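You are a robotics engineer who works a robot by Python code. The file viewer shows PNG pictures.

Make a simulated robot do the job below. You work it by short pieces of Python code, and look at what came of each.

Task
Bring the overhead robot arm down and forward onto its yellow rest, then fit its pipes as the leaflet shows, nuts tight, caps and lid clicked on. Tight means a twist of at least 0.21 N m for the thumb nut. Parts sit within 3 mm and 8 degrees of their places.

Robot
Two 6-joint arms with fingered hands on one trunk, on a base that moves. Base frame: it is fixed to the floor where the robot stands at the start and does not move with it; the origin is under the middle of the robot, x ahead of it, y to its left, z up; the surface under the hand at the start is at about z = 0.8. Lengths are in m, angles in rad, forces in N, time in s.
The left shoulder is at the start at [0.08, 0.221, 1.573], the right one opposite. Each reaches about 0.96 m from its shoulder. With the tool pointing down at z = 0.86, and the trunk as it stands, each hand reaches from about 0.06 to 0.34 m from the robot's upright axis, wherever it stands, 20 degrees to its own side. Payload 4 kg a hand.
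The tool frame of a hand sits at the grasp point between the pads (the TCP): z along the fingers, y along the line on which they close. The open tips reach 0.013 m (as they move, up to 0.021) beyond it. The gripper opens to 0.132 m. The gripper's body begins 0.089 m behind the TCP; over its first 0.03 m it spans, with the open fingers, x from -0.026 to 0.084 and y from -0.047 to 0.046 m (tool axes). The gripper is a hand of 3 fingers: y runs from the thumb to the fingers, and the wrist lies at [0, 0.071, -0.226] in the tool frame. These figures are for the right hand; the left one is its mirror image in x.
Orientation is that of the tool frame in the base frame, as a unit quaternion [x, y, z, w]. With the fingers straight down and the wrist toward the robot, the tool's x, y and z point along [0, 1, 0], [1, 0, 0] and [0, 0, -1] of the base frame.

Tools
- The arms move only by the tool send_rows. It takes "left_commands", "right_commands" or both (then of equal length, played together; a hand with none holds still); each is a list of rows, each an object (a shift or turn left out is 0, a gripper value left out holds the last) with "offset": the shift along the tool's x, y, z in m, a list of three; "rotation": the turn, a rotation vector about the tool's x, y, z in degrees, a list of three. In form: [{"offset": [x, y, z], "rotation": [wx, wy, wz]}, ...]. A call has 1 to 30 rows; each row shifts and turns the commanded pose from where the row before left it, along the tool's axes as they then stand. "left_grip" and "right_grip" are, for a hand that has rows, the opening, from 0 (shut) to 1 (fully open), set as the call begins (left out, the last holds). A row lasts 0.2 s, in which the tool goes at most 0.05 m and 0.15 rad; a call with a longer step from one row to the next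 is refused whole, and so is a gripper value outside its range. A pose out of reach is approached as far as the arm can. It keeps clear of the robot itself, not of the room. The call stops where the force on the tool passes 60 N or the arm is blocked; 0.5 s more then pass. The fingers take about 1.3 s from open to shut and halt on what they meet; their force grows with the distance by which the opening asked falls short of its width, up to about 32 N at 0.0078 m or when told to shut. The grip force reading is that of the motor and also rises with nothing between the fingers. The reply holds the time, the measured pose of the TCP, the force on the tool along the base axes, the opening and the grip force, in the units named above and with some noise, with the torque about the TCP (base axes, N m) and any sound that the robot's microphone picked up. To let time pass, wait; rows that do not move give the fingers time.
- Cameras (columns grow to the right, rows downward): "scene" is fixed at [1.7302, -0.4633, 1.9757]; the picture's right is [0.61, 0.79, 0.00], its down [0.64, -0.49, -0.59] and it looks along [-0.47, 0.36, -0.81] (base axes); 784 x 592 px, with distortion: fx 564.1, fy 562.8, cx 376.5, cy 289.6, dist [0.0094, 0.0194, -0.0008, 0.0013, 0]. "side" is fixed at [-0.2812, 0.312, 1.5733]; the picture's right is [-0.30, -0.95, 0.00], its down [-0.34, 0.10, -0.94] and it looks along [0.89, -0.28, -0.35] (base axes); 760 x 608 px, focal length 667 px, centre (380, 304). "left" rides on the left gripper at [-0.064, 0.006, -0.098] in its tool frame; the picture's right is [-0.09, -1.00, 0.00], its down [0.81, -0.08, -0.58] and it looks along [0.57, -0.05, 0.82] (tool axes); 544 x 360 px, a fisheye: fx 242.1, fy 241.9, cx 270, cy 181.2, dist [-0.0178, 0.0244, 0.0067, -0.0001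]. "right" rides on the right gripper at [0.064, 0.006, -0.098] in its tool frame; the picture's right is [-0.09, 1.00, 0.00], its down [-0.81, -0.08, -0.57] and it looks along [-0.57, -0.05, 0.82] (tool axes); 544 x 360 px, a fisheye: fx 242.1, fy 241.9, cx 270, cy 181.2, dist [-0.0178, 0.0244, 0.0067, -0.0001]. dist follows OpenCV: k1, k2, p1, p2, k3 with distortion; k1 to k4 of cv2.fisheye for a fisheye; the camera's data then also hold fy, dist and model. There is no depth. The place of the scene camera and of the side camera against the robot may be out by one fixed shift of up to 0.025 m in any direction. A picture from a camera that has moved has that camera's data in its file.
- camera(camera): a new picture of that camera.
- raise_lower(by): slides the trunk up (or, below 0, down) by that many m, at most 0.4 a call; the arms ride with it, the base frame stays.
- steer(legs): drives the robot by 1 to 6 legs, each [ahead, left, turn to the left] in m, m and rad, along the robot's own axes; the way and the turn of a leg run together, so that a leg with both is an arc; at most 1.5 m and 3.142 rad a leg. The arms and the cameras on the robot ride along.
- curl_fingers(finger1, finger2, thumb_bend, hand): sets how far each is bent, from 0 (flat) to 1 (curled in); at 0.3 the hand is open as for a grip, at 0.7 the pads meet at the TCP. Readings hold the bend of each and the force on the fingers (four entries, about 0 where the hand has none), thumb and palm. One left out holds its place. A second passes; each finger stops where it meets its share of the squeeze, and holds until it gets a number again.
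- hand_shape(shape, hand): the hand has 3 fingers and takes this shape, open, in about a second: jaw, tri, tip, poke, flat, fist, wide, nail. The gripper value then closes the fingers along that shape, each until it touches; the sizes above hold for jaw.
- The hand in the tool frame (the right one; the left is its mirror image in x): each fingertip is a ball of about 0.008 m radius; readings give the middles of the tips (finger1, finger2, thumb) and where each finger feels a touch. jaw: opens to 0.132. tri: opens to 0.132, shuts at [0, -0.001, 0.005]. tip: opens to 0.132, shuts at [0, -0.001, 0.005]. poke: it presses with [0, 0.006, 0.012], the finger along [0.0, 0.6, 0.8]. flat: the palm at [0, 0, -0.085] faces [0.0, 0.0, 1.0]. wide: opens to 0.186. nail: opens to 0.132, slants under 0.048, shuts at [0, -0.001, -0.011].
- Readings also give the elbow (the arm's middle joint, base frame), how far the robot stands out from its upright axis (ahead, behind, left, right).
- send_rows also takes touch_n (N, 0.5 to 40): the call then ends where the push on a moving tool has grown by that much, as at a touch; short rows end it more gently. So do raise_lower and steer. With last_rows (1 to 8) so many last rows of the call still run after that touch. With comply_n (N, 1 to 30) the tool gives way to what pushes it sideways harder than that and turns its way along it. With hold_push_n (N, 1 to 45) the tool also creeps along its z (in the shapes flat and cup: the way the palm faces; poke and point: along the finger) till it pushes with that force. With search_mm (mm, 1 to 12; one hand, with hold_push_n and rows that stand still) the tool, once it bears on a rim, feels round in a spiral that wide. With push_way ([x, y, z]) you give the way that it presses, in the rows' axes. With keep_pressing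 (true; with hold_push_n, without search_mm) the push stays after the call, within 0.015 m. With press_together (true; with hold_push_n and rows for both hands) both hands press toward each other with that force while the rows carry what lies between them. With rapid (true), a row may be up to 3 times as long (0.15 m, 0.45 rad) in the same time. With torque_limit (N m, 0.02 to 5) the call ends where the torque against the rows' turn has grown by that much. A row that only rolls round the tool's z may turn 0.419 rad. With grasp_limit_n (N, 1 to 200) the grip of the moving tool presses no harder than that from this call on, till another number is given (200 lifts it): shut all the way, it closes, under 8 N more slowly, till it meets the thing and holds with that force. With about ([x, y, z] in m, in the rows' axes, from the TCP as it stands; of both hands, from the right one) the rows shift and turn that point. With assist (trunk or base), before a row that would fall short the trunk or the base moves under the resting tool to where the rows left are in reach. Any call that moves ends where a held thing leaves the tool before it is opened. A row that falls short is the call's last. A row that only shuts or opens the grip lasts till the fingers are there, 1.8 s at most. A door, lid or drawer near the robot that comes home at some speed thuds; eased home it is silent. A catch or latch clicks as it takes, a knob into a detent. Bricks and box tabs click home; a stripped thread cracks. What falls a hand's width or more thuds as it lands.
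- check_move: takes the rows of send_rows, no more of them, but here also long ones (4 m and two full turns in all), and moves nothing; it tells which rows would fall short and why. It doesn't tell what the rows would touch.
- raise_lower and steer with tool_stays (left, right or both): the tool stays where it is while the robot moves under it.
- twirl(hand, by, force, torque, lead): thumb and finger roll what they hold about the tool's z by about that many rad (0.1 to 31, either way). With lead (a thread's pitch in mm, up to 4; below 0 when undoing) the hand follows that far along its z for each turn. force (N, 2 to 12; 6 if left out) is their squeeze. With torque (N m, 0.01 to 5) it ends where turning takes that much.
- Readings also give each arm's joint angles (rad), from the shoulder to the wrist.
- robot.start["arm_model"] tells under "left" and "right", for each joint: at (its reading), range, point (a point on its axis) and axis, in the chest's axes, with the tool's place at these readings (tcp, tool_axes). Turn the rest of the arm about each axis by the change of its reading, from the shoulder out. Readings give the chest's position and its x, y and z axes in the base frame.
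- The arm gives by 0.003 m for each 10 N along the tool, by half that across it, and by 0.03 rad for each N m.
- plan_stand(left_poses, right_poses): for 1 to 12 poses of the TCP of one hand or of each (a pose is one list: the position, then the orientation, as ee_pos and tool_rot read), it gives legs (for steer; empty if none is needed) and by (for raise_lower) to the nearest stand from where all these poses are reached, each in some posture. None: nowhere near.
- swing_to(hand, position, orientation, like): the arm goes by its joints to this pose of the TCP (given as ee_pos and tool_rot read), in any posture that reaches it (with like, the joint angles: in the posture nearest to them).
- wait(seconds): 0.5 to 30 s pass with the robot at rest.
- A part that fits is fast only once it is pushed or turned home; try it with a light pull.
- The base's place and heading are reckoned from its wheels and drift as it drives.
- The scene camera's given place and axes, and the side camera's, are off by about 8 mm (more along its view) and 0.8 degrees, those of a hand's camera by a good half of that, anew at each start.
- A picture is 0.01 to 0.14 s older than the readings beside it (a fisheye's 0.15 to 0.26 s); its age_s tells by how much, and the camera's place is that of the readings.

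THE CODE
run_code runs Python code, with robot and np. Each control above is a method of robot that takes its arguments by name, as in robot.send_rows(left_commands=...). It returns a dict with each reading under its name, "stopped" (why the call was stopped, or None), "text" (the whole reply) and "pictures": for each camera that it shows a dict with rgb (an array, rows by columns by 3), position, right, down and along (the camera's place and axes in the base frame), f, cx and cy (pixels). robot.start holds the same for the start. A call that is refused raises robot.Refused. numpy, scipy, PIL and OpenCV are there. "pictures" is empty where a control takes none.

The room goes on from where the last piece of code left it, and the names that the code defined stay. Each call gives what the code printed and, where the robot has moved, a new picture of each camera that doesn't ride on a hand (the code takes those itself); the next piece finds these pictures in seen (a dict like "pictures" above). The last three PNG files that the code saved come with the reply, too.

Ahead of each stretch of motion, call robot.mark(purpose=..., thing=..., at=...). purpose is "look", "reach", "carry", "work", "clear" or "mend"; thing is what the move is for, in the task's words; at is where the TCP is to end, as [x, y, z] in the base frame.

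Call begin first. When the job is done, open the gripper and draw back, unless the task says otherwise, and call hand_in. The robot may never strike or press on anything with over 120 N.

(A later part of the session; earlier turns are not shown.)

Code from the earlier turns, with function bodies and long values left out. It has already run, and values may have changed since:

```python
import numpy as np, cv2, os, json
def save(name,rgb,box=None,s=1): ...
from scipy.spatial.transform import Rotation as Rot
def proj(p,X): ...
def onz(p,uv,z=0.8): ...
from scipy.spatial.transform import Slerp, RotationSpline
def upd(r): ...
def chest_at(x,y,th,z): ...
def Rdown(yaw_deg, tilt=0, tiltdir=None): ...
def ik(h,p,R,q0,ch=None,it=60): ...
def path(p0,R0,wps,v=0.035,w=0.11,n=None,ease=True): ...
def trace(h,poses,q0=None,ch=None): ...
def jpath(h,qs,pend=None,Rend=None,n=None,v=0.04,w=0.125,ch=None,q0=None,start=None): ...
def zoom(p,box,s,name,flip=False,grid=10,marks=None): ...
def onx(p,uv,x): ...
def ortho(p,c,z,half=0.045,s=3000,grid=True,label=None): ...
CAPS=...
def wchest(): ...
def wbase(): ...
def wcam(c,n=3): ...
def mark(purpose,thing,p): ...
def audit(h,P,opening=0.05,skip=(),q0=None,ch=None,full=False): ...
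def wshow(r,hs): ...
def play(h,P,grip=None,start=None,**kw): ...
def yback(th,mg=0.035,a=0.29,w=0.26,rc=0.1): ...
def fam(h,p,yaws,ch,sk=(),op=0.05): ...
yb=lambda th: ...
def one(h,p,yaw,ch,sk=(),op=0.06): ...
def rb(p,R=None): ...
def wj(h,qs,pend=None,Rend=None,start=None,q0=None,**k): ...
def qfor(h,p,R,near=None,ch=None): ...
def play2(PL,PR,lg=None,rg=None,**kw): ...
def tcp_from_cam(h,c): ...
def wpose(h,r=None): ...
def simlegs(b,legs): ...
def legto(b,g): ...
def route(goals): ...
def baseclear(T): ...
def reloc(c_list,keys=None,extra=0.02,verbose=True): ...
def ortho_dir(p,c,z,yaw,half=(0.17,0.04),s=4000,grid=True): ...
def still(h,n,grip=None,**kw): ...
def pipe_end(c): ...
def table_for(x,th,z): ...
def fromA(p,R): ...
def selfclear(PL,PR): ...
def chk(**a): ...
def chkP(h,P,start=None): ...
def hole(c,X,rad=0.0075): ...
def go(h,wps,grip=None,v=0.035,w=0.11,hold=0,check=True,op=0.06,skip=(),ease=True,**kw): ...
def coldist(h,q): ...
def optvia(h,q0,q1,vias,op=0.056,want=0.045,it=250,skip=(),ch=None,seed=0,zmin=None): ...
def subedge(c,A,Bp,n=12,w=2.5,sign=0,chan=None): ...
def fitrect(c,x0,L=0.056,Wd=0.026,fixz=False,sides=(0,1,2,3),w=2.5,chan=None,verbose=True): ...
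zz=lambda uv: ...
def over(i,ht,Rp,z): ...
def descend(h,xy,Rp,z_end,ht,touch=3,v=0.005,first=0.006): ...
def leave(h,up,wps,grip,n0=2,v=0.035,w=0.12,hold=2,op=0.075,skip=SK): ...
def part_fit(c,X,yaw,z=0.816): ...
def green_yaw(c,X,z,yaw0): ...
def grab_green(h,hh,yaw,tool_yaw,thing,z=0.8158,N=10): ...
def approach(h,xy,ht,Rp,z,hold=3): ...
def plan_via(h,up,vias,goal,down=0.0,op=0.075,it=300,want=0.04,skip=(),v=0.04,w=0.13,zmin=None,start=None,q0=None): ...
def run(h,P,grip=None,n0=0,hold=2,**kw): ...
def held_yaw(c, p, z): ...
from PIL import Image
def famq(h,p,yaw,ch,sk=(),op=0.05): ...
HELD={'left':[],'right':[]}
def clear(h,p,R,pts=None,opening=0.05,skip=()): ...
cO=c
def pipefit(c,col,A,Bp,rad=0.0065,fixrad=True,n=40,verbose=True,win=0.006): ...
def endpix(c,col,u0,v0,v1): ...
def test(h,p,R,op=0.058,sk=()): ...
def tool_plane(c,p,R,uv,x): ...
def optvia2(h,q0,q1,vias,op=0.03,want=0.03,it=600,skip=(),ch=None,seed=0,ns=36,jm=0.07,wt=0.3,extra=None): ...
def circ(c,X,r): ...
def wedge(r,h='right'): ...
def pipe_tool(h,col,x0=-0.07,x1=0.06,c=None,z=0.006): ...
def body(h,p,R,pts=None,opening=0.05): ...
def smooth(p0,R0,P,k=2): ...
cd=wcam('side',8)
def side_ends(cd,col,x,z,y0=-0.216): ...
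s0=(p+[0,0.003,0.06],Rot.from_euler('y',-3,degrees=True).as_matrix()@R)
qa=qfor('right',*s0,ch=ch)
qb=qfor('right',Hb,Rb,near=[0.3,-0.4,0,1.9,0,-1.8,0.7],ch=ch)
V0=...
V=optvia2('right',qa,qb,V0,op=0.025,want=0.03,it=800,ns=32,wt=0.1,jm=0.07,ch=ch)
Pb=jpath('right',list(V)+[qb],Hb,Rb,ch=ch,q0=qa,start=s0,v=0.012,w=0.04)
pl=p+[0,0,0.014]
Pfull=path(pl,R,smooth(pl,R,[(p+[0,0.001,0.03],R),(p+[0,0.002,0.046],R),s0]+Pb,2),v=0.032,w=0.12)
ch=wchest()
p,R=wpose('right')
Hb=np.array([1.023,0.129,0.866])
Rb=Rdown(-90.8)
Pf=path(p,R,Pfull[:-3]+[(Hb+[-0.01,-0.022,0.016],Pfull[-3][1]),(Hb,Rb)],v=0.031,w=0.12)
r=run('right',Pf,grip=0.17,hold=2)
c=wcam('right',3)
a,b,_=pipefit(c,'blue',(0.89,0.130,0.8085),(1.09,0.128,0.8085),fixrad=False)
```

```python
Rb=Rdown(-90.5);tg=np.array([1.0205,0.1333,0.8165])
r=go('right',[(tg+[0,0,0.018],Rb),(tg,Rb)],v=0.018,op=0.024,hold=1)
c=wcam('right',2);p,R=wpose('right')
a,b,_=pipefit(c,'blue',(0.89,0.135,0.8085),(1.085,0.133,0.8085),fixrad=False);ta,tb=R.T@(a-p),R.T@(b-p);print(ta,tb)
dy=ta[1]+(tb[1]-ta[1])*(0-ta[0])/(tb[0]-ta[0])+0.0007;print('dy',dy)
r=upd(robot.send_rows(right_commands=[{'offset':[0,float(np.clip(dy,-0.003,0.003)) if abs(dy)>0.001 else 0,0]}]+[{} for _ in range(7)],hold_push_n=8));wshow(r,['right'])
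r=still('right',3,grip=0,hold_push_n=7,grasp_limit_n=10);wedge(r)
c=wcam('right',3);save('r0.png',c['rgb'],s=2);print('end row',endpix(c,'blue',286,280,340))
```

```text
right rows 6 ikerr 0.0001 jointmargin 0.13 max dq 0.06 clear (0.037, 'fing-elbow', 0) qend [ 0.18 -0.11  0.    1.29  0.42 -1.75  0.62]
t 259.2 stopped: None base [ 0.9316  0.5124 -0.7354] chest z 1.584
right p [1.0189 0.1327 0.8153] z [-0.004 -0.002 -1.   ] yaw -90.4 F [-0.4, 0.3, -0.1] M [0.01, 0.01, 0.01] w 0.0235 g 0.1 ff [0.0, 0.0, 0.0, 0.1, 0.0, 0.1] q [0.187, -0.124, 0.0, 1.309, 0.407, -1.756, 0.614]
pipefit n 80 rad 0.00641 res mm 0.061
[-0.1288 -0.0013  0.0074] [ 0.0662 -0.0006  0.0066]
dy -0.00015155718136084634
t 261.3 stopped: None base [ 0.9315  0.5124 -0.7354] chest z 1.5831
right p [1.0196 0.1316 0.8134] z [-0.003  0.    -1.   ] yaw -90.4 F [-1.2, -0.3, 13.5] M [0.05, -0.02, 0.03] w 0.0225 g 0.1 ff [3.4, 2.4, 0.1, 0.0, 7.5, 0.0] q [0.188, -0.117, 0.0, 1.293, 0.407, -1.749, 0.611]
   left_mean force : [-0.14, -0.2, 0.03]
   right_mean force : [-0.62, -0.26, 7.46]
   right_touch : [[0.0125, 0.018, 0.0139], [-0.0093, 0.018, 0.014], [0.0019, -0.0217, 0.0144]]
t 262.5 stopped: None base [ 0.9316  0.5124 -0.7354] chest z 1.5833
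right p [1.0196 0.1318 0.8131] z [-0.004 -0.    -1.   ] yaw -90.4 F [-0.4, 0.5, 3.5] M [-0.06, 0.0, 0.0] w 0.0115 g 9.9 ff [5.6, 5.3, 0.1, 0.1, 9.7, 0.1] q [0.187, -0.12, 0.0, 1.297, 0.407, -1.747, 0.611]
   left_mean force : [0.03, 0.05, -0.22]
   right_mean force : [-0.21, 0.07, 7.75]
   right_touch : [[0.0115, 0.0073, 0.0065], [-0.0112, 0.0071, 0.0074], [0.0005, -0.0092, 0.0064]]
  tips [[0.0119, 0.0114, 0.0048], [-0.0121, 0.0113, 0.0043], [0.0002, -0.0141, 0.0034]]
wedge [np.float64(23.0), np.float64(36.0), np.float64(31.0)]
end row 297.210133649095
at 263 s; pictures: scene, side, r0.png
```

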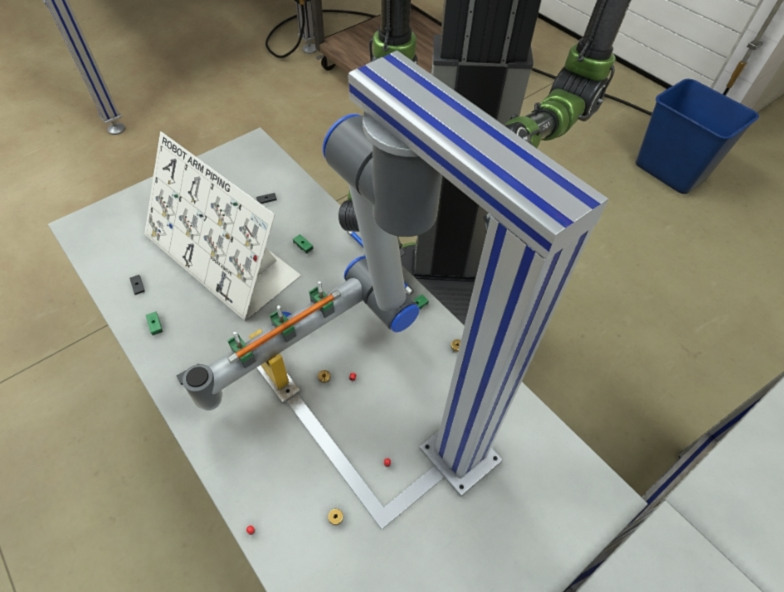

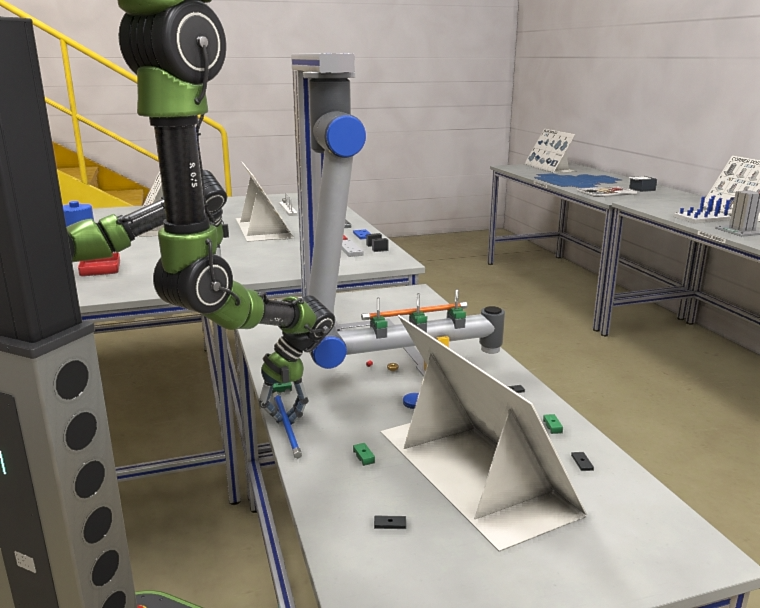

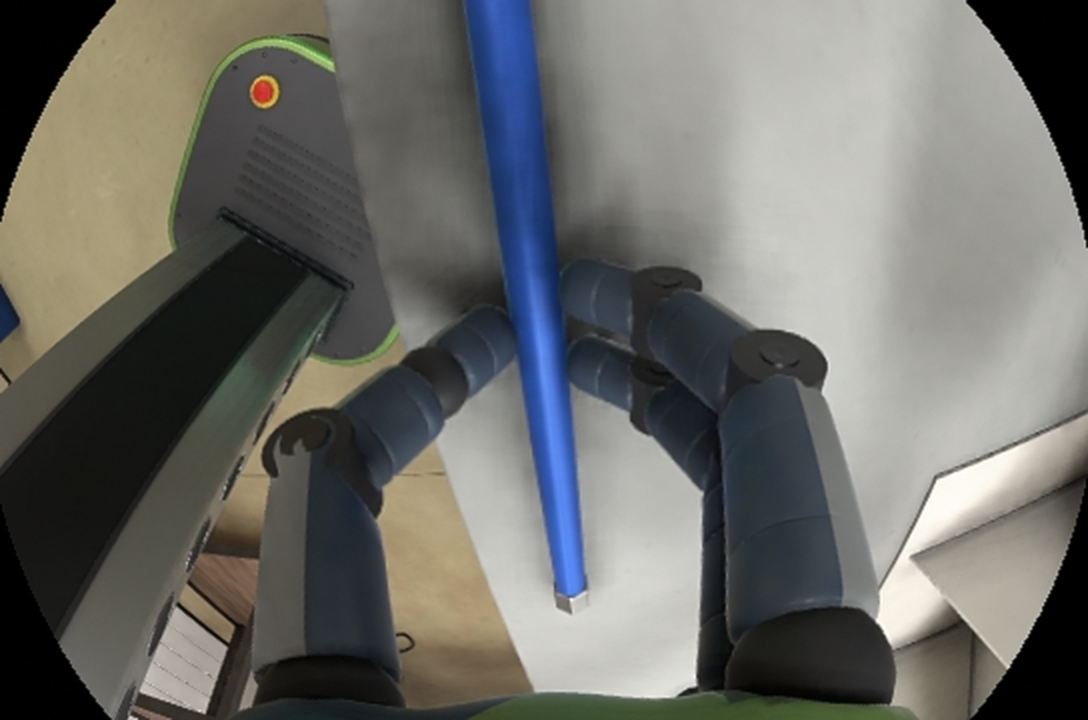

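```python
HELD['right']=[((x,0,0.006-0.04*x),0.009) for x in np.arange(-0.156,0.12,0.0225)]
CAPS['orange']=((1.1315,-0.353,0.984),(1.1315,-0.079,0.984),0.007)
p,R=wpose('right');ch=wchest()
s0=(p+[0,0,0.02],R);qa=qfor('right',*s0);Rq=Rdown(180);gl=np.array([1.0965,-0.237,1.052]);qb=qfor('right',gl,Rq,near=[0.5,0.5,0,1.2,0.66,-1.49,1.93])
V0=[ik('right',np.array(a),Rr,qa*(1-s)+qb*s,ch)[0] for s,a,Rr in ((0.2,(0.985,0.11,0.88),Rdown(-110,4,-60)),(0.5,(0.96,0.04,0.97),Rdown(-150,5,-60)),(0.8,(1.02,-0.10,1.06),Rdown(-178)),(0.95,(1.075,-0.21,1.075),Rdown(180)))]
print(np.round(V0,2))
V=optvia2('right',qa,qb,V0,op=0.012,want=0.038,it=1000,ns=35,wt=0.8,jm=0.08,ch=ch,skip=('heldtable',))
Pb=jpath('right',list(V)+[qb],gl,Rq,ch=ch,q0=qa,start=s0,v=0.012,w=0.04)
Pc=path(*s0,smooth(*s0,Pb,6),v=0.024,w=0.075)
audit('right',Pc,0.012,q0=qa,full=True,skip=('heldtable',))
print([ (int(np.degrees(np.arcsin(R[2,0]))),int(np.degrees(np.arcsin(R[2,1]))),int(np.degrees(np.arctan2(R[1,1],R[0,1])))) for _,R in Pc]);print(chkP('right',[s0]+Pc))
```

```text
[[ 0.39 -0.26  0.    1.64  0.49 -1.81  0.78]
 [ 0.66 -0.27  0.    1.9   0.69 -1.77  1.29]
 [ 0.57  0.11  0.    1.77  0.68 -1.67  1.95]
 [ 0.52  0.44  0.    1.36  0.66 -1.55  1.96]]
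cost 2.124 minclear 0.036
0 [1.015 0.133 0.833] [ 0.2  -0.14  0.    1.37  0.43 -1.8   0.65] 0.0001 (0.042, 'cam-elbow')
1 [1.006 0.135 0.833] [ 0.24 -0.16  0.    1.38  0.45 -1.8   0.68] 0.0 (0.039, 'cam-elbow')
2 [0.998 0.137 0.834] [ 0.28 -0.17  0.    1.39  0.47 -1.8   0.71] 0.0 (0.038, 'cam-elbow')
3 [0.991 0.139 0.834] [ 0.32 -0.19  0.    1.41  0.49 -1.79  0.75] 0.0 (0.037, 'cam-elbow')
4 [0.984 0.141 0.835] [ 0.36 -0.2   0.    1.42  0.52 -1.79  0.78] 0.0 (0.038, 'cam-elbow')
5 [0.978 0.142 0.837] [ 0.4  -0.21  0.    1.43  0.54 -1.79  0.82] 0.0 (0.039, 'cam-elbow')
6 [0.973 0.142 0.84 ] [ 0.43 -0.23  0.    1.45  0.56 -1.78  0.86] 0.0 (0.039, 'cam-elbow')
7 [0.969 0.141 0.845] [ 0.46 -0.24  0.    1.48  0.57 -1.78  0.91] 0.0 (0.039, 'cam-elbow')
8 [0.965 0.137 0.85 ] [ 0.48 -0.25  0.    1.5   0.59 -1.77  0.97] 0.0 (0.038, 'cam-elbow')
9 [0.963 0.132 0.857] [ 0.5  -0.26  0.    1.53  0.6  -1.76  1.03] 0.0 (0.038, 'cam-elbow')
10 [0.961 0.127 0.864] [ 0.52 -0.26  0.    1.56  0.61 -1.75  1.09] 0.0 (0.039, 'cam-elbow')
11 [0.959 0.121 0.871] [ 0.53 -0.27  0.    1.6   0.62 -1.74  1.15] 0.0 (0.039, 'held-elbow')
12 [0.957 0.115 0.88 ] [ 0.55 -0.28  0.    1.63  0.63 -1.72  1.21] 0.0 (0.037, 'held-elbow')
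13 [0.956 0.109 0.889] [ 0.56 -0.28  0.    1.66  0.64 -1.71  1.28] 0.0 (0.037, 'held-elbow')
14 [0.955 0.102 0.898] [ 0.58 -0.29  0.    1.7   0.65 -1.7   1.34] 0.0 (0.039, 'held-elbow')
15 [0.954 0.096 0.908] [ 0.59 -0.29  0.    1.74  0.66 -1.68  1.41] 0.0 (0.044, 'held-elbow')
16 [0.953 0.09  0.918] [ 0.6  -0.3   0.    1.77  0.66 -1.67  1.47] 0.0 (0.05, 'held-elbow')
17 [0.953 0.084 0.93 ] [ 0.61 -0.3   0.    1.81  0.67 -1.65  1.54] 0.0 (0.058, 'held-elbow')
18 [0.954 0.077 0.942] [ 0.63 -0.31  0.    1.85  0.68 -1.64  1.61] 0.0 (0.066, 'held-elbow')
19 [0.959 0.064 0.959] [ 0.63 -0.29  0.    1.88  0.7  -1.64  1.67] 0.0 (0.064, 'fing-elbow')
20 [0.967 0.046 0.971] [ 0.62 -0.24  0.    1.88  0.71 -1.68  1.68] 0.0 (0.061, 'fing-elbow')
21 [0.974 0.027 0.983] [ 0.61 -0.18  0.    1.86  0.71 -1.73  1.68] 0.0 (0.06, 'cam-leaf')
22 [0.981 0.008 0.995] [ 0.6  -0.12  0.    1.84  0.72 -1.77  1.68] 0.0 (0.061, 'held-c1')
23 [ 0.987 -0.01   1.008] [ 0.59 -0.07  0.    1.82  0.72 -1.81  1.68] 0.0 (0.053, 'held-c1')
24 [ 0.993 -0.029  1.021] [ 0.59 -0.01  0.    1.8   0.72 -1.85  1.67] 0.0 (0.041, 'fing-leaf')
25 [ 1.    -0.047  1.034] [ 0.58  0.04  0.    1.78  0.72 -1.88  1.67] 0.0 (0.038, 'fing-leaf')
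26 [ 1.006 -0.065  1.047] [ 0.57  0.09  0.    1.76  0.72 -1.9   1.67] 0.0 (0.042, 'fing-leaf')
27 [ 1.011 -0.084  1.06 ] [ 0.57  0.14  0.    1.74  0.72 -1.91  1.67] 0.0 (0.049, 'fing-leaf')
28 [ 1.017 -0.104  1.071] [ 0.57  0.19  0.    1.71  0.72 -1.92  1.67] 0.0 (0.053, 'held-s2')
29 [ 1.021 -0.124  1.082] [ 0.57  0.25  0.    1.66  0.72 -1.92  1.68] 0.0 (0.058, 'held-s2')
30 [ 1.025 -0.145  1.092] [ 0.57  0.31  0.    1.61  0.72 -1.92  1.7 ] 0.0 (0.068, 'held-s2')
31 [ 1.029 -0.166  1.101] [ 0.57  0.38  0.    1.54  0.71 -1.91  1.72] 0.0 (0.07, 'held-leaf')
32 [ 1.031 -0.187  1.111] [ 0.58  0.45  0.    1.45  0.71 -1.91  1.75] 0.0 (0.074, 'held-leaf')
33 [ 1.033 -0.208  1.121] [ 0.58  0.53  0.    1.35  0.7  -1.9   1.79] 0.0 (0.081, 'held-s3')
34 [ 1.035 -0.229  1.13 ] [ 0.58  0.61  0.    1.24  0.68 -1.87  1.84] 0.0 (0.09, 'held-s3')
35 [ 1.045 -0.244  1.127] [ 0.58  0.65  0.    1.17  0.67 -1.8   1.88] 0.0 (0.089, 'held-s3')
36 [ 1.061 -0.25   1.113] [ 0.56  0.64  0.    1.15  0.66 -1.69  1.89] 0.0 (0.074, 'held-s3')
37 [ 1.076 -0.25   1.095] [ 0.54  0.61  0.    1.14  0.66 -1.6   1.89] 0.0 (0.054, 'held-s3')
38 [ 1.087 -0.245  1.075] [ 0.52  0.57  0.    1.14  0.66 -1.52  1.9 ] 0.0 (0.034, 'held-s3')
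39 [ 1.094 -0.24   1.059] [ 0.51  0.55  0.    1.14  0.66 -1.46  1.9 ] 0.0 (0.017, 'held-s1')
40 [ 1.096 -0.237  1.052] [ 0.5   0.53  0.    1.14  0.66 -1.44  1.9 ] 0.0001 (0.01, 'held-s1')
right rows 41 ikerr 0.0001 jointmargin 0.09 max dq 0.11 clear (0.01, 'held-s1', 40) qend [ 0.5   0.53  0.    1.14  0.66 -1.44  1.9 ]
[(0, 0, -92), (0, -1, -96), (0, -2, -100), (-1, -3, -104), (-1, -3, -108), (-2, -4, -112), (-2, -4, -117), (-3, -4, -121), (-4, -4, -125), (-5, -3, -129), (-5, -2, -133), (-5, -2, -137), (-6, -1, -141), (-6, 0, -146), (-6, 0, -150), (-6, 0, -154), (-6, 0, -158), (-5, 1, -162), (-5, 0, -166), (-5, 0, -169), (-5, 0, -168), (-4, 0, -166), (-4, 0, -163), (-3, 0, -161), (-3, 0, -159), (-2, 0, -158), (-1, 0, -156), (0, 0, -156), (0, 0, -156), (0, 1, -156), (0, 1, -157), (0, 1, -158), (-2, 1, -160), (-4, 2, -163), (-6, 2, -166), (-6, 3, -170), (-4, 2, -174), (-2, 1, -176), (-1, 0, -178), (0, 0, -179), (0, 0, 179)]
True
at 263 s; pictures: scene, side
```

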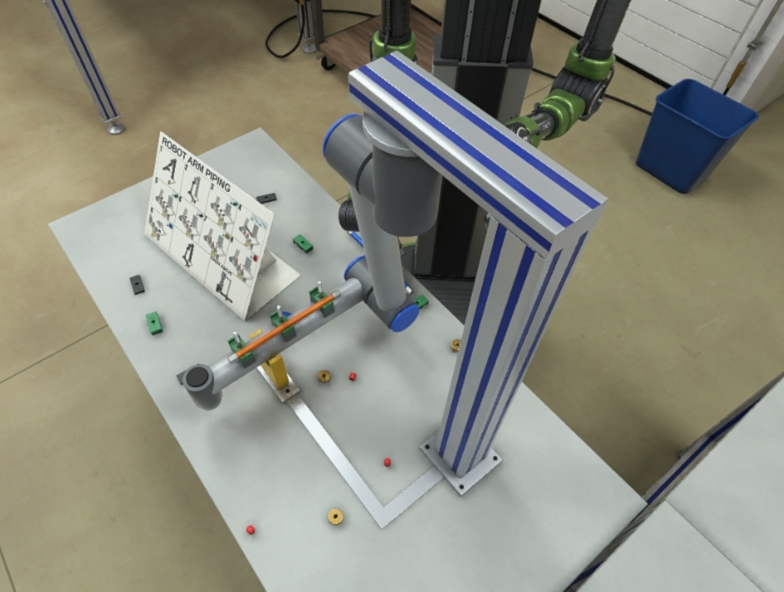

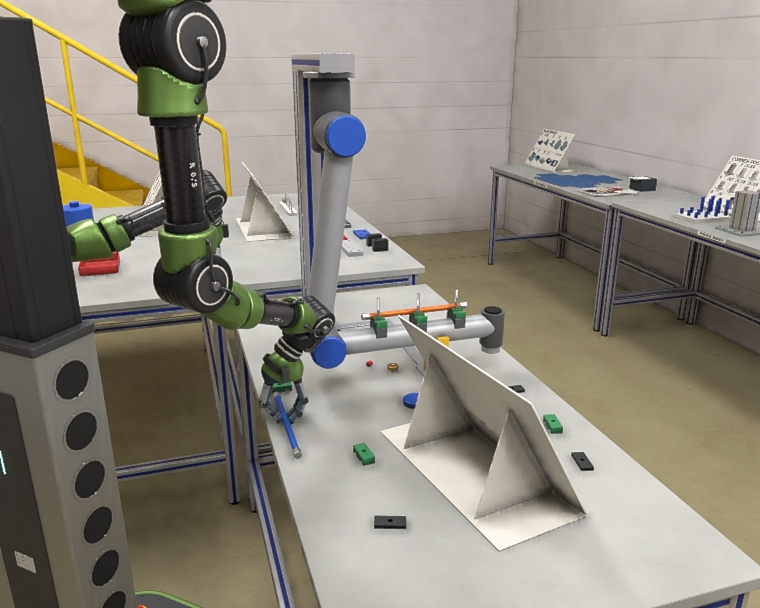

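```python
WP=[((0.992,0.134,0.852),-101),((0.962,0.118,0.888),-132),((0.956,0.08,0.94),-160),((0.985,0.0,1.0),-172),((1.022,-0.09,1.05),-177),((1.058,-0.19,1.072),-180),((1.086,-0.232,1.066),-180),((1.0965,-0.237,1.052),-180)]
Pd=path(*s0,[(np.array(a),Rdown(y)) for a,y in WP],v=0.008,w=0.03,ease=False)
Pc=path(*s0,smooth(*s0,Pd,8),v=0.025,w=0.085)
audit('right',Pc,0.012,q0=qa,full=True,skip=('heldtable',));print(chkP('right',[s0]+Pc),min(coldist('right',t[0]) for t in trace('right',Pc,qa,ch)))
```

```text
0 [1.013 0.133 0.838] [ 0.21 -0.15  0.    1.4   0.42 -1.81  0.66] 0.0 (0.043, 'cam-elbow')
1 [1.    0.134 0.846] [ 0.26 -0.2   0.    1.47  0.44 -1.82  0.7 ] 0.0 (0.043, 'cam-elbow')
2 [0.991 0.134 0.853] [ 0.31 -0.23  0.    1.52  0.46 -1.82  0.74] 0.0 (0.044, 'cam-elbow')
3 [0.984 0.133 0.86 ] [ 0.35 -0.25  0.    1.56  0.49 -1.81  0.78] 0.0 (0.044, 'cam-elbow')
4 [0.978 0.131 0.865] [ 0.38 -0.27  0.    1.59  0.51 -1.8   0.83] 0.0 (0.044, 'held-elbow')
5 [0.973 0.129 0.87 ] [ 0.42 -0.28  0.    1.62  0.53 -1.79  0.87] 0.0 (0.034, 'held-elbow')
6 [0.969 0.126 0.875] [ 0.46 -0.3   0.    1.64  0.55 -1.78  0.92] 0.0 (0.026, 'held-elbow')
7 [0.965 0.123 0.88 ] [ 0.49 -0.31  0.    1.67  0.57 -1.76  0.97] 0.0 (0.019, 'held-elbow')
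8 [0.963 0.119 0.886] [ 0.51 -0.32  0.    1.69  0.59 -1.75  1.03] 0.0 (0.014, 'held-elbow')
9 [0.961 0.115 0.893] [ 0.54 -0.33  0.    1.72  0.61 -1.73  1.08] 0.0 (0.012, 'held-elbow')
10 [0.959 0.11  0.901] [ 0.56 -0.34  0.    1.75  0.63 -1.71  1.15] 0.0 (0.013, 'held-elbow')
11 [0.958 0.105 0.909] [ 0.58 -0.35  0.    1.78  0.65 -1.69  1.21] 0.0 (0.017, 'held-elbow')
12 [0.957 0.098 0.918] [ 0.6  -0.35  0.    1.81  0.67 -1.67  1.28] 0.0 (0.025, 'held-elbow')
13 [0.956 0.09  0.928] [ 0.61 -0.35  0.    1.84  0.68 -1.65  1.35] 0.0 (0.036, 'held-elbow')
14 [0.957 0.08  0.939] [ 0.63 -0.34  0.    1.87  0.69 -1.64  1.42] 0.0 (0.049, 'held-elbow')
15 [0.96  0.063 0.955] [ 0.63 -0.32  0.    1.9   0.7  -1.63  1.51] 0.0 (0.06, 'held-elbow')
16 [0.967 0.045 0.969] [ 0.62 -0.28  0.    1.91  0.7  -1.63  1.59] 0.0 (0.062, 'fing-elbow')
17 [0.974 0.026 0.983] [ 0.61 -0.23  0.    1.91  0.7  -1.63  1.66] 0.0 (0.06, 'fing-elbow')
18 [0.982 0.007 0.995] [ 0.6  -0.19  0.    1.9   0.7  -1.63  1.73] 0.0 (0.06, 'fing-elbow')
19 [ 0.99  -0.012  1.008] [ 0.59 -0.14  0.    1.89  0.69 -1.64  1.78] 0.0 (0.059, 'fing-leaf')
20 [ 0.998 -0.032  1.02 ] [ 0.58 -0.08  0.    1.87  0.69 -1.65  1.83] 0.0 (0.046, 'fing-leaf')
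21 [ 1.006 -0.051  1.032] [ 0.57 -0.02  0.    1.85  0.69 -1.65  1.87] 0.0 (0.041, 'fing-leaf')
22 [ 1.015 -0.072  1.042] [ 0.56  0.03  0.    1.81  0.68 -1.66  1.9 ] 0.0 (0.044, 'fing-leaf')
23 [ 1.023 -0.093  1.051] [ 0.56  0.09  0.    1.77  0.68 -1.65  1.93] 0.0 (0.054, 'fing-leaf')
24 [ 1.031 -0.115  1.058] [ 0.55  0.16  0.    1.71  0.67 -1.65  1.95] 0.0 (0.059, 'fing-s1')
25 [ 1.038 -0.137  1.064] [ 0.55  0.22  0.    1.65  0.67 -1.64  1.96] 0.0 (0.059, 'fing-s1')
26 [ 1.046 -0.16   1.069] [ 0.55  0.28  0.    1.57  0.67 -1.62  1.96] 0.0 (0.063, 'held-s1')
27 [ 1.055 -0.182  1.071] [ 0.54  0.35  0.    1.49  0.66 -1.59  1.96] 0.0 (0.055, 'held-s1')
28 [ 1.066 -0.204  1.071] [ 0.53  0.41  0.    1.39  0.66 -1.56  1.95] 0.0 (0.039, 'fing-s2')
29 [ 1.079 -0.223  1.067] [ 0.52  0.48  0.    1.27  0.66 -1.51  1.93] 0.0 (0.026, 'fing-s2')
30 [ 1.091 -0.234  1.058] [ 0.51  0.52  0.    1.18  0.66 -1.46  1.91] 0.0 (0.016, 'held-s1')
31 [ 1.097 -0.237  1.052] [ 0.5   0.53  0.    1.14  0.66 -1.44  1.9 ] 0.0 (0.01, 'held-s1')
right rows 32 ikerr 0.0 jointmargin 0.19 max dq 0.12 clear (0.01, 'held-s1', 31) qend [ 0.5   0.53  0.    1.14  0.66 -1.44  1.9 ]
True 0.07626355691165833
at 263 s; pictures: scene, side
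```

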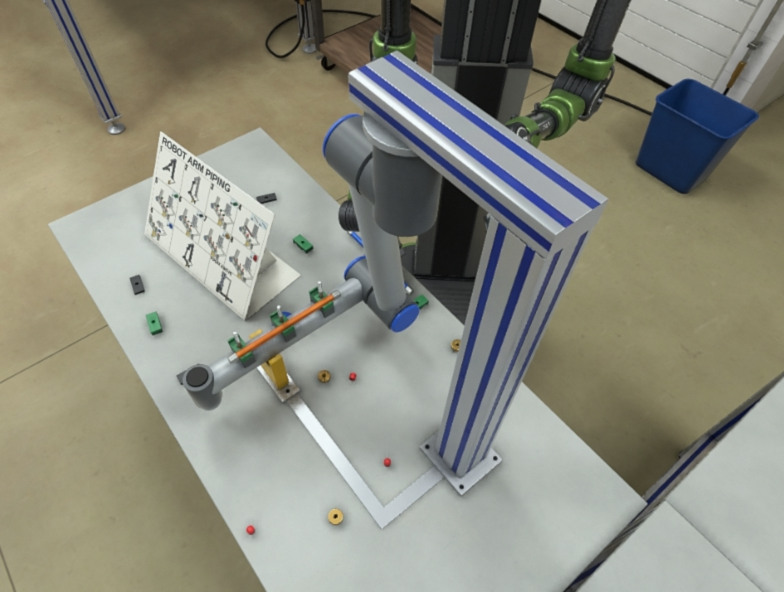

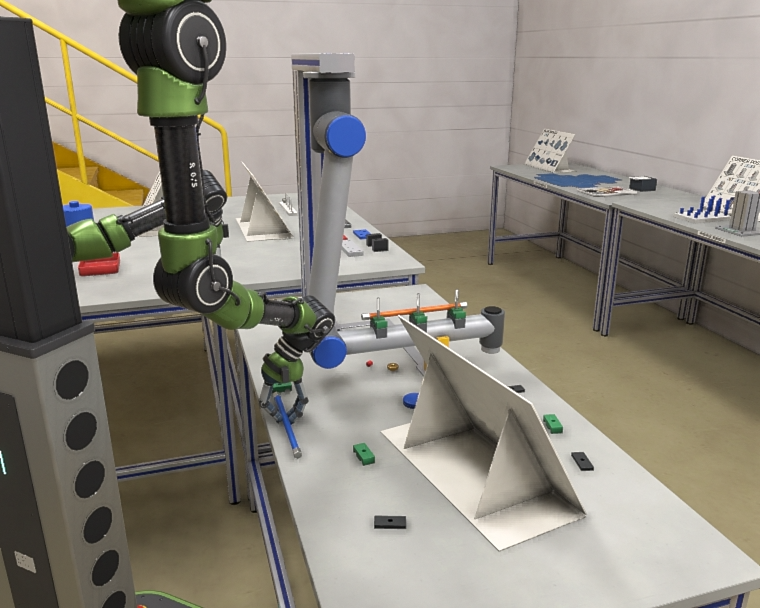

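```python
WP=[((0.99,0.134,0.839),-102),((0.963,0.122,0.849),-128),((0.952,0.095,0.885),-151),((0.958,0.045,0.948),-166),((0.987,-0.015,1.003),-173),((1.022,-0.09,1.05),-177),((1.058,-0.19,1.074),-180),((1.086,-0.232,1.068),-180),((1.0965,-0.237,1.054),-180)]
Pd=path(*s0,[(np.array(a),Rdown(y)) for a,y in WP],v=0.008,w=0.03,ease=False)
Pc=path(*s0,smooth(*s0,Pd,8),v=0.025,w=0.085)
tr=trace('right',Pc,qa,ch);print([clear('right',p_,R_,t[2],0.012,('heldtable',))[0] for (p_,R_),t in zip(Pc,tr)]);print(len(Pc),chkP('right',[s0]+Pc),min(coldist('right',t[0]) for t in tr))
p,R=wpose('right');mark('carry','blue pipe',[1.0985,-0.237,0.997])
r=play('right',[(p+[0,0,z],R) for z in (0.002,0.005,0.01,0.016,0.02,0.02)]);wedge(r);print(r['right_fingertips'])
c=wcam('right',3);print('end row',endpix(c,'blue',286,270,340));pipe_tool('right','blue',-0.12,0.06,c=c);save('r0.png',c['rgb'],s=2)
```

```text
[0.042, 0.042, 0.041, 0.04, 0.039, 0.039, 0.039, 0.039, 0.04, 0.038, 0.038, 0.039, 0.042, 0.047, 0.056, 0.057, 0.055, 0.053, 0.052, 0.058, 0.045, 0.039, 0.042, 0.053, 0.06, 0.059, 0.064, 0.056, 0.041, 0.028, 0.018, 0.011]
32 True 0.0857555889649434
t 263.9 stopped: None base [ 0.9315  0.5124 -0.7354] chest z 1.5834
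right p [1.0184 0.1326 0.8311] z [-0.003 -0.001 -1.   ] yaw -90.4 F [-0.5, -0.5, 0.0] M [-0.01, 0.02, -0.01] w 0.0115 g 10.2 ff [4.4, 4.2, 0.1, 0.0, 8.1, 0.1] q [0.19, -0.147, 0.0, 1.381, 0.41, -1.803, 0.634]
   right_touch : [[0.0116, 0.0067, 0.0051], [-0.0118, 0.0062, 0.0061], [-0.0003, -0.0073, 0.0052]]
wedge [np.float64(4.0), np.float64(19.0), np.float64(15.0)]
[[0.0119, 0.0114, 0.0048], [-0.0121, 0.0113, 0.0043], [0.0002, -0.0141, 0.0034]]
end row 296.14158500683794
pipefit n 69 rad 0.0067 res mm 0.035
pipe in tool [-0.12   -0.0007  0.012 ] [ 0.06   -0.0013  0.0046]
at 264 s; pictures: scene, side, r0.png
```

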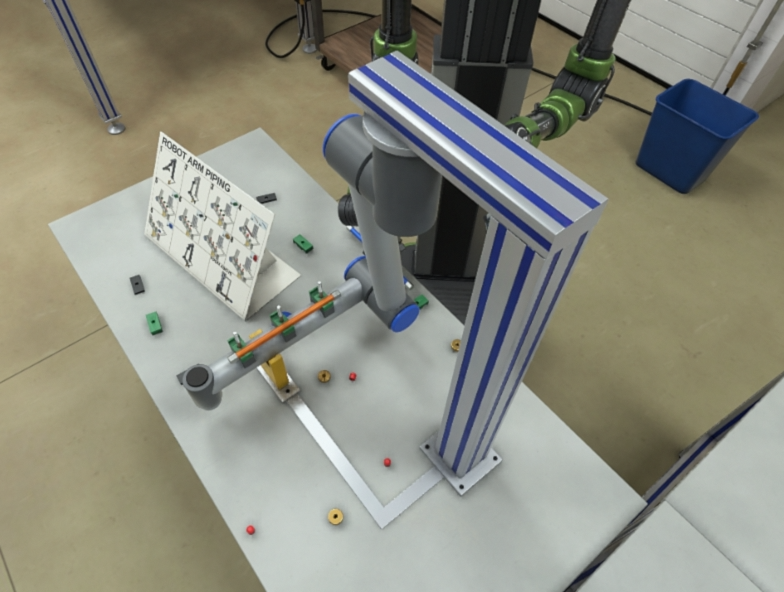

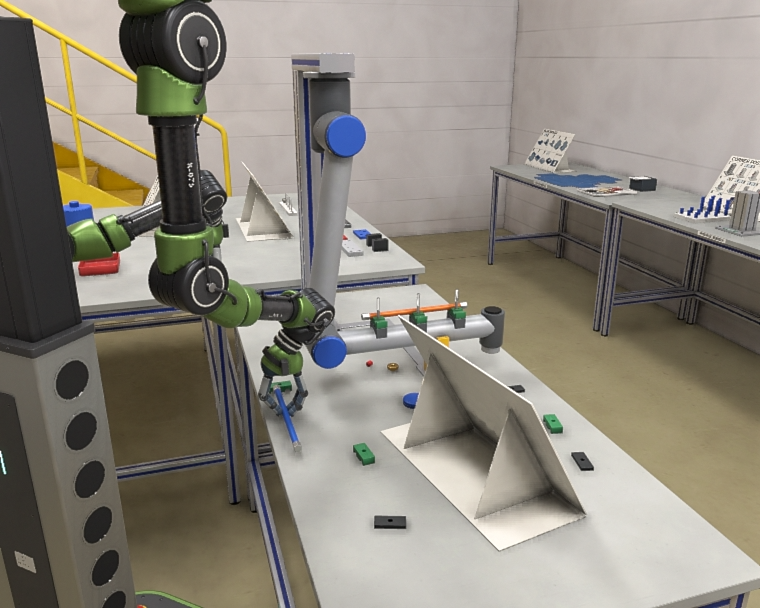

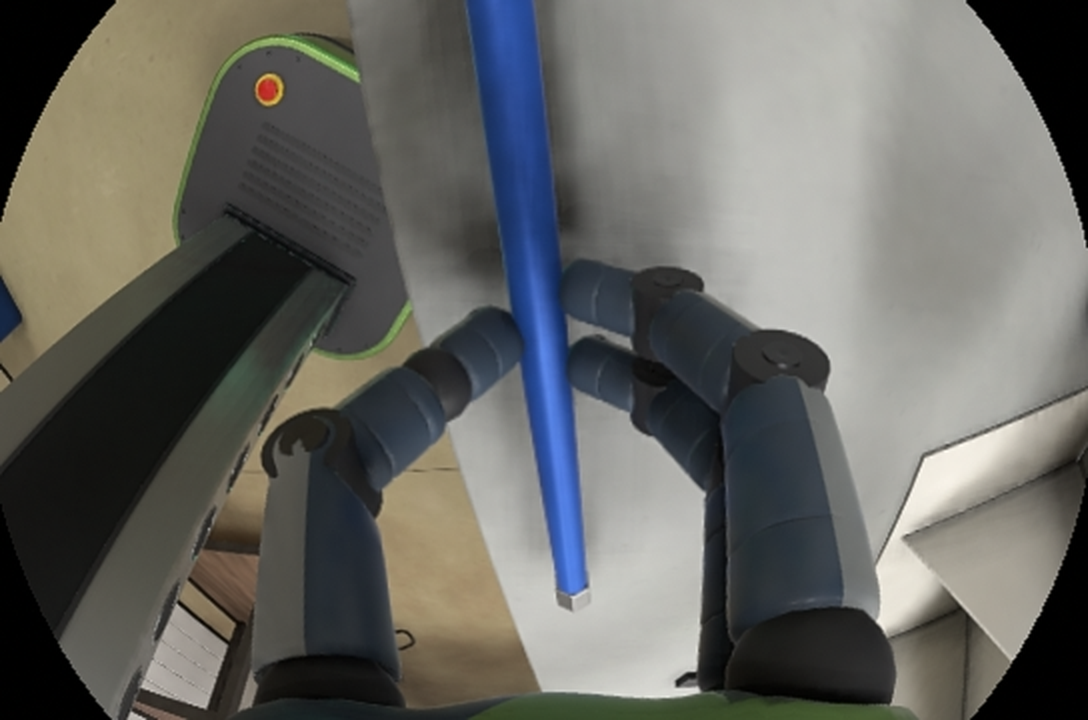

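```python
p,R=wpose('right')
PA=path(p,R,Pc[:17],v=0.024,w=0.085);PB=path(*Pc[16],Pc[17:],v=0.025,w=0.085)
r=play('right',PA);wedge(r);c=wcam('right',2);e=endpix(c,'blue',286,260,340);print('end row',e,r['right_fingertips'])
if r['stopped'] is None and abs(e-296)<6:
    r=play('right',PB+[PB[-1]],start=None);wedge(r);c=wcam('right',3);print('end row',endpix(c,'blue',286,260,340),r['right_fingertips'])
    c,ta,tb=pipe_tool('right','blue',-0.12,0.06,c=c);p,R=wpose('right');print('line',p+R@ta,p+R@tb)
    cd=wcam('side',6);zoom(cd,(350,270,490,340),8,'d.png')
    Image.fromarray(np.hstack([ortho(c,(1.11,-0.21),z,(0.045,0.14),4000) for z in (0.983,1.046)])).save('o.png')
save('r0.png',c['rgb'],s=2)
```

```text
t 268.2 stopped: None base [ 0.9316  0.5124 -0.7354] chest z 1.5834
right p [0.9629 0.0365 0.9541] z [ 0.002  0.004 -1.   ] yaw -166.7 F [0.4, 0.5, 0.2] M [0.0, 0.0, 0.0] w 0.0099 g 10.2 ff [4.4, 4.2, 0.0, 0.0, 8.3, 0.0] q [0.653, -0.265, 0.0, 1.862, 0.7, -1.625, 1.552]
   right_touch : [[0.0109, 0.0059, 0.0054], [-0.0119, 0.0063, 0.0061], [0.0001, -0.0081, 0.0061]]
wedge [np.float64(7.0), np.float64(20.0), np.float64(18.0)]
end row 295.29263102699207 [[0.0119, 0.0107, 0.0048], [-0.0121, 0.0113, 0.0043], [-0.0002, -0.0137, 0.0043]]
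t 272.8 stopped: None base [ 0.9316  0.5124 -0.7354] chest z 1.5843
right p [ 1.0959 -0.2361  1.0584] z [-0.002 -0.005 -1.   ] yaw 179.9 F [-0.5, -0.4, -0.9] M [0.01, -0.01, 0.01] w 0.0099 g 10.3 ff [4.3, 4.4, 0.0, 0.0, 8.5, 0.0] q [0.506, 0.508, 0.0, 1.21, 0.654, -1.471, 1.916]
   right_touch : [[0.0105, 0.0058, 0.0066], [-0.0122, 0.0062, 0.0059], [0.0003, -0.0077, 0.0064]]
wedge [np.float64(20.0), np.float64(16.0), np.float64(19.0)]
end row 294.47064361098677 [[0.0119, 0.0107, 0.0048], [-0.0116, 0.0114, 0.0044], [-0.0002, -0.0137, 0.0043]]
pipefit n 66 rad 0.0067 res mm 0.054
pipe in tool [-0.12   -0.0012  0.015 ] [ 0.06   -0.002   0.0037]
line [ 1.0972 -0.1162  1.0428] [ 1.0978 -0.2961  1.0549]
at 273 s; pictures: scene, side, d.png, o.png, r0.png
```

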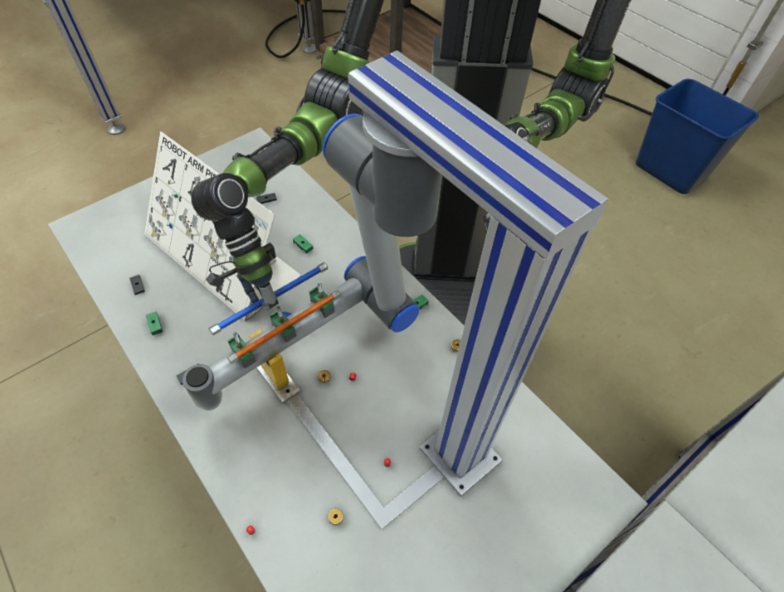

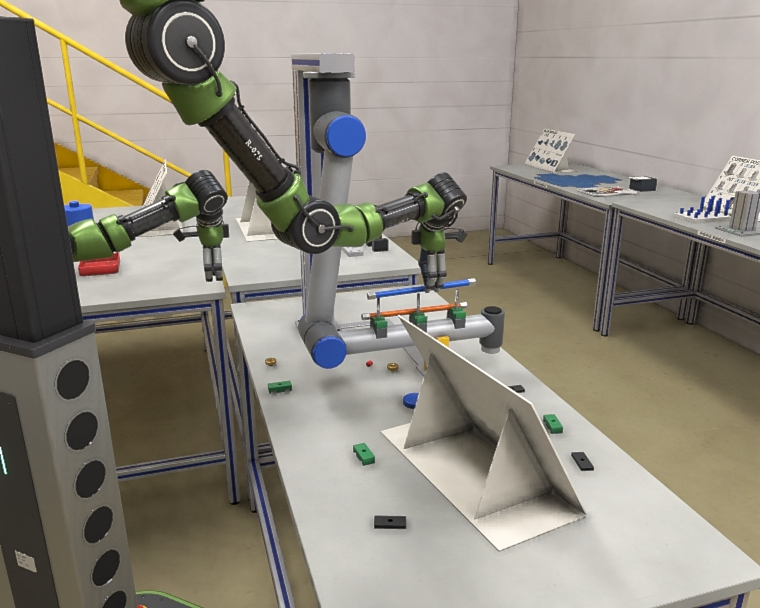

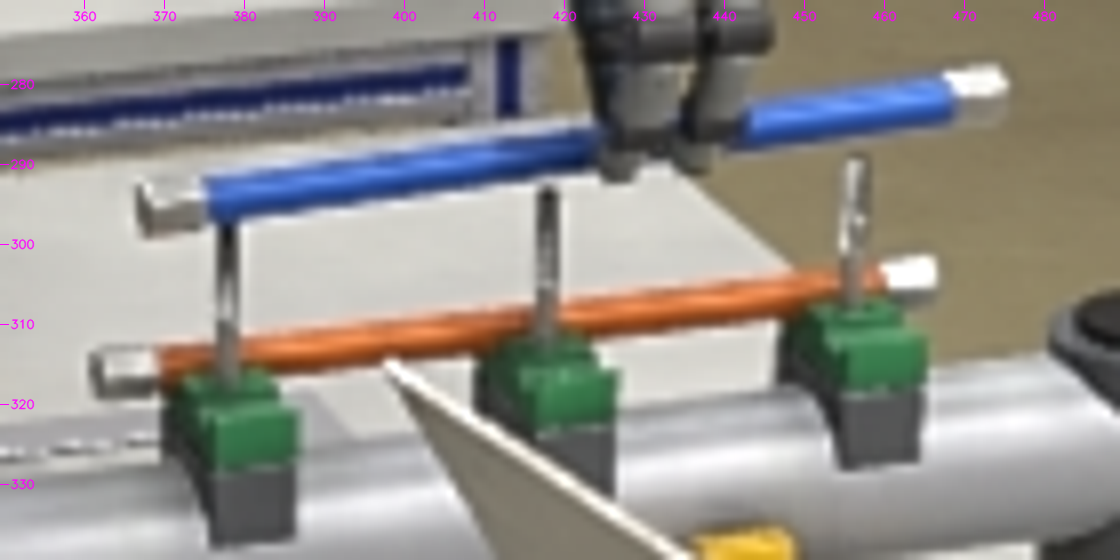

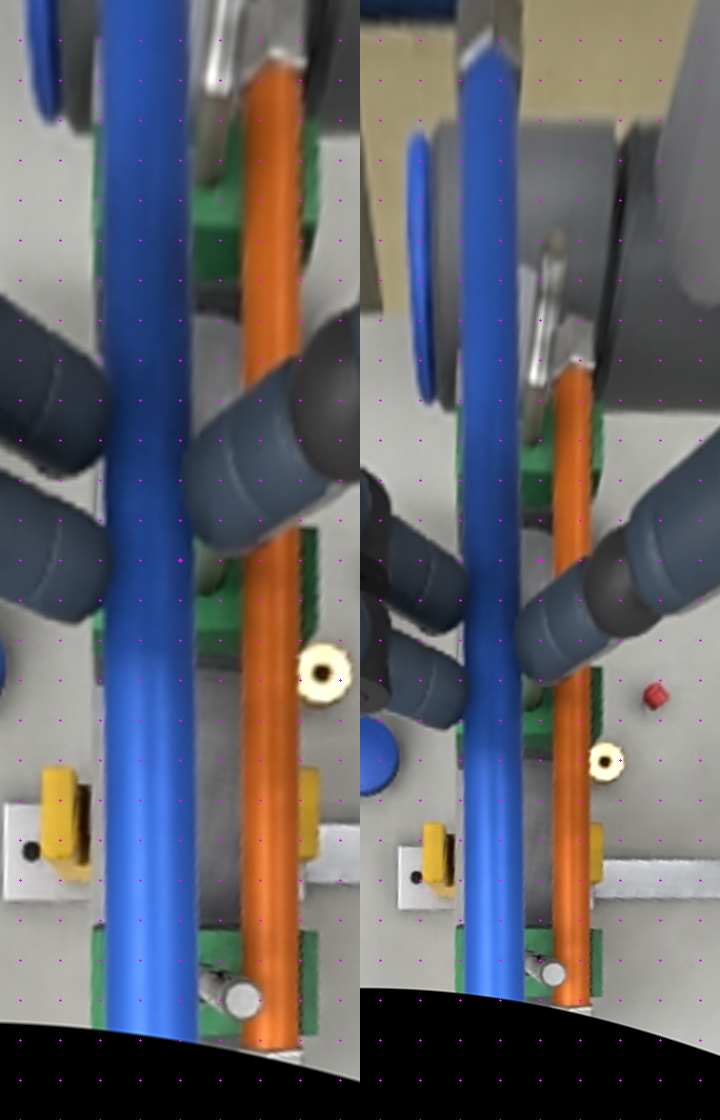

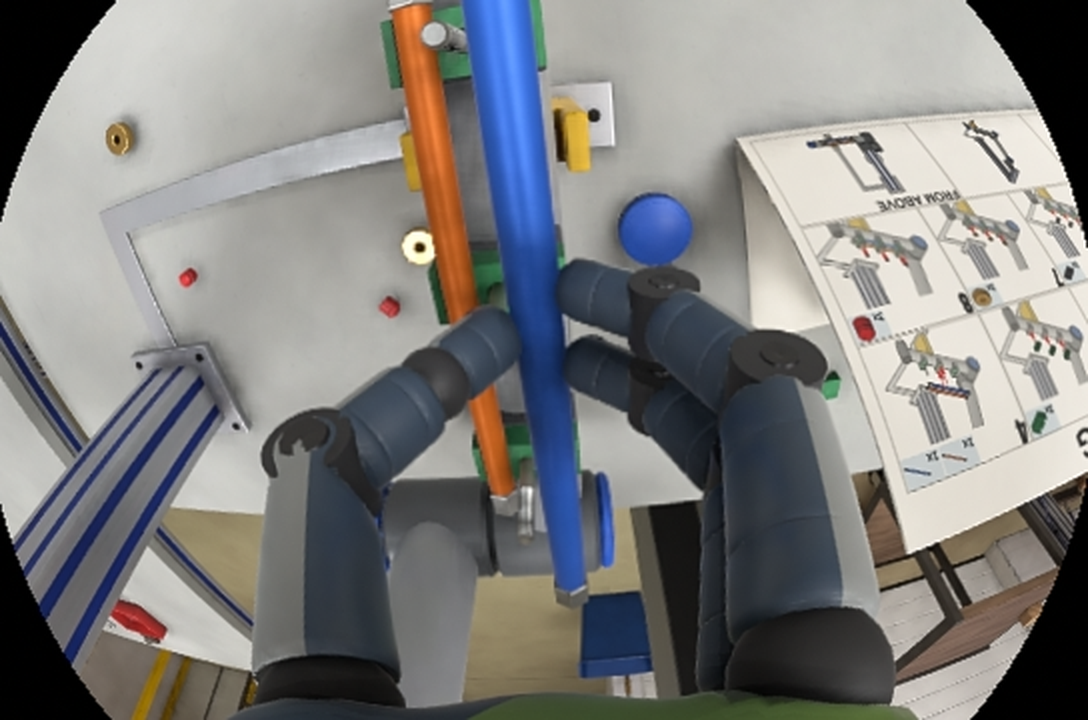

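```python
e1=onx(cd,(375.2,294.3),1.0975-0.004);e2=onx(cd,(468.5,281.7),1.0975-0.004);print(e1,e2,(e1+e2)/2)
o1=onx(cd,(369.0,315.6),1.1315-0.004);o2=onx(cd,(459.8,304.2),1.1315-0.004);print(o1,o2,(o1+o2)/2)
dy=-0.2165-(e1+e2)[1]/2;pit=np.degrees((e2[2]-e1[2]-(o2[2]-o1[2]))/0.236);print(dy,pit)
Rn=Rot.from_euler('xz',[pit,-0.2],degrees=True).as_matrix()@R
t1=np.array([p[0]+0.0022,p[1]+np.clip(dy,-0.003,0.001),1.001])
P=[(np.r_[t1[:2],p[2]-0.005],Slerp([0,1],Rot.from_matrix([R,Rn]))(0.5).as_matrix())]+[(np.r_[t1[:2],z],Rn) for z in (1.042,1.028,1.014,1.005,1.001,1.001)]
assert chkP('right',P)
r=play('right',P);wedge(r);print(r['right_fingertips'])
c,ta,tb=pipe_tool('right','blue',-0.12,0.06);print('end row',endpix(c,'blue',286,260,340))
p,R=wpose('right');print('line',p+R@ta,p+R@tb)
cd=wcam('side',6);zoom(cd,(350,280,490,340),8,'d.png')
Image.fromarray(np.hstack([ortho(c,(1.11,-0.21),z,(0.045,0.14),4000) for z in (0.983,0.995)])).save('o.png')
```

```text
[ 1.0935 -0.1036  1.0501] [ 1.0935 -0.338   1.0569] [ 1.0935 -0.2208  1.0535]
[ 1.1275 -0.0986  0.9852] [ 1.1275 -0.3336  0.9876] [ 1.1275 -0.2161  0.9864]
0.00427309620816424 1.0671990247084435
t 274.5 stopped: None base [ 0.9316  0.5124 -0.7354] chest z 1.5843
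right p [ 1.0985 -0.2344  1.0024] z [-0.003  0.013 -1.   ] yaw 179.5 F [-0.2, 0.1, 0.3] M [-0.02, -0.02, 0.03] w 0.01 g 10.2 ff [4.2, 4.6, 0.1, 0.0, 8.7, 0.0] q [0.503, 0.525, 0.0, 1.016, 0.674, -1.337, 1.824]
   right_touch : [[0.0115, 0.0057, 0.0063], [-0.0106, 0.0043, 0.0061], [0.0001, -0.0079, 0.0057]]
wedge [np.float64(17.0), np.float64(13.0), np.float64(14.0)]
[[0.0119, 0.0107, 0.0048], [-0.0116, 0.0114, 0.0044], [-0.0002, -0.0137, 0.0043]]
pipefit n 66 rad 0.0067 res mm 0.065
pipe in tool [-0.12   -0.0024  0.0164] [ 0.06   -0.0017  0.0062]
end row 295.48046284781736
line [ 1.1019 -0.1142  0.9875] [ 1.0997 -0.2943  0.9954]
at 275 s; pictures: scene, side, d.png, o.png
```

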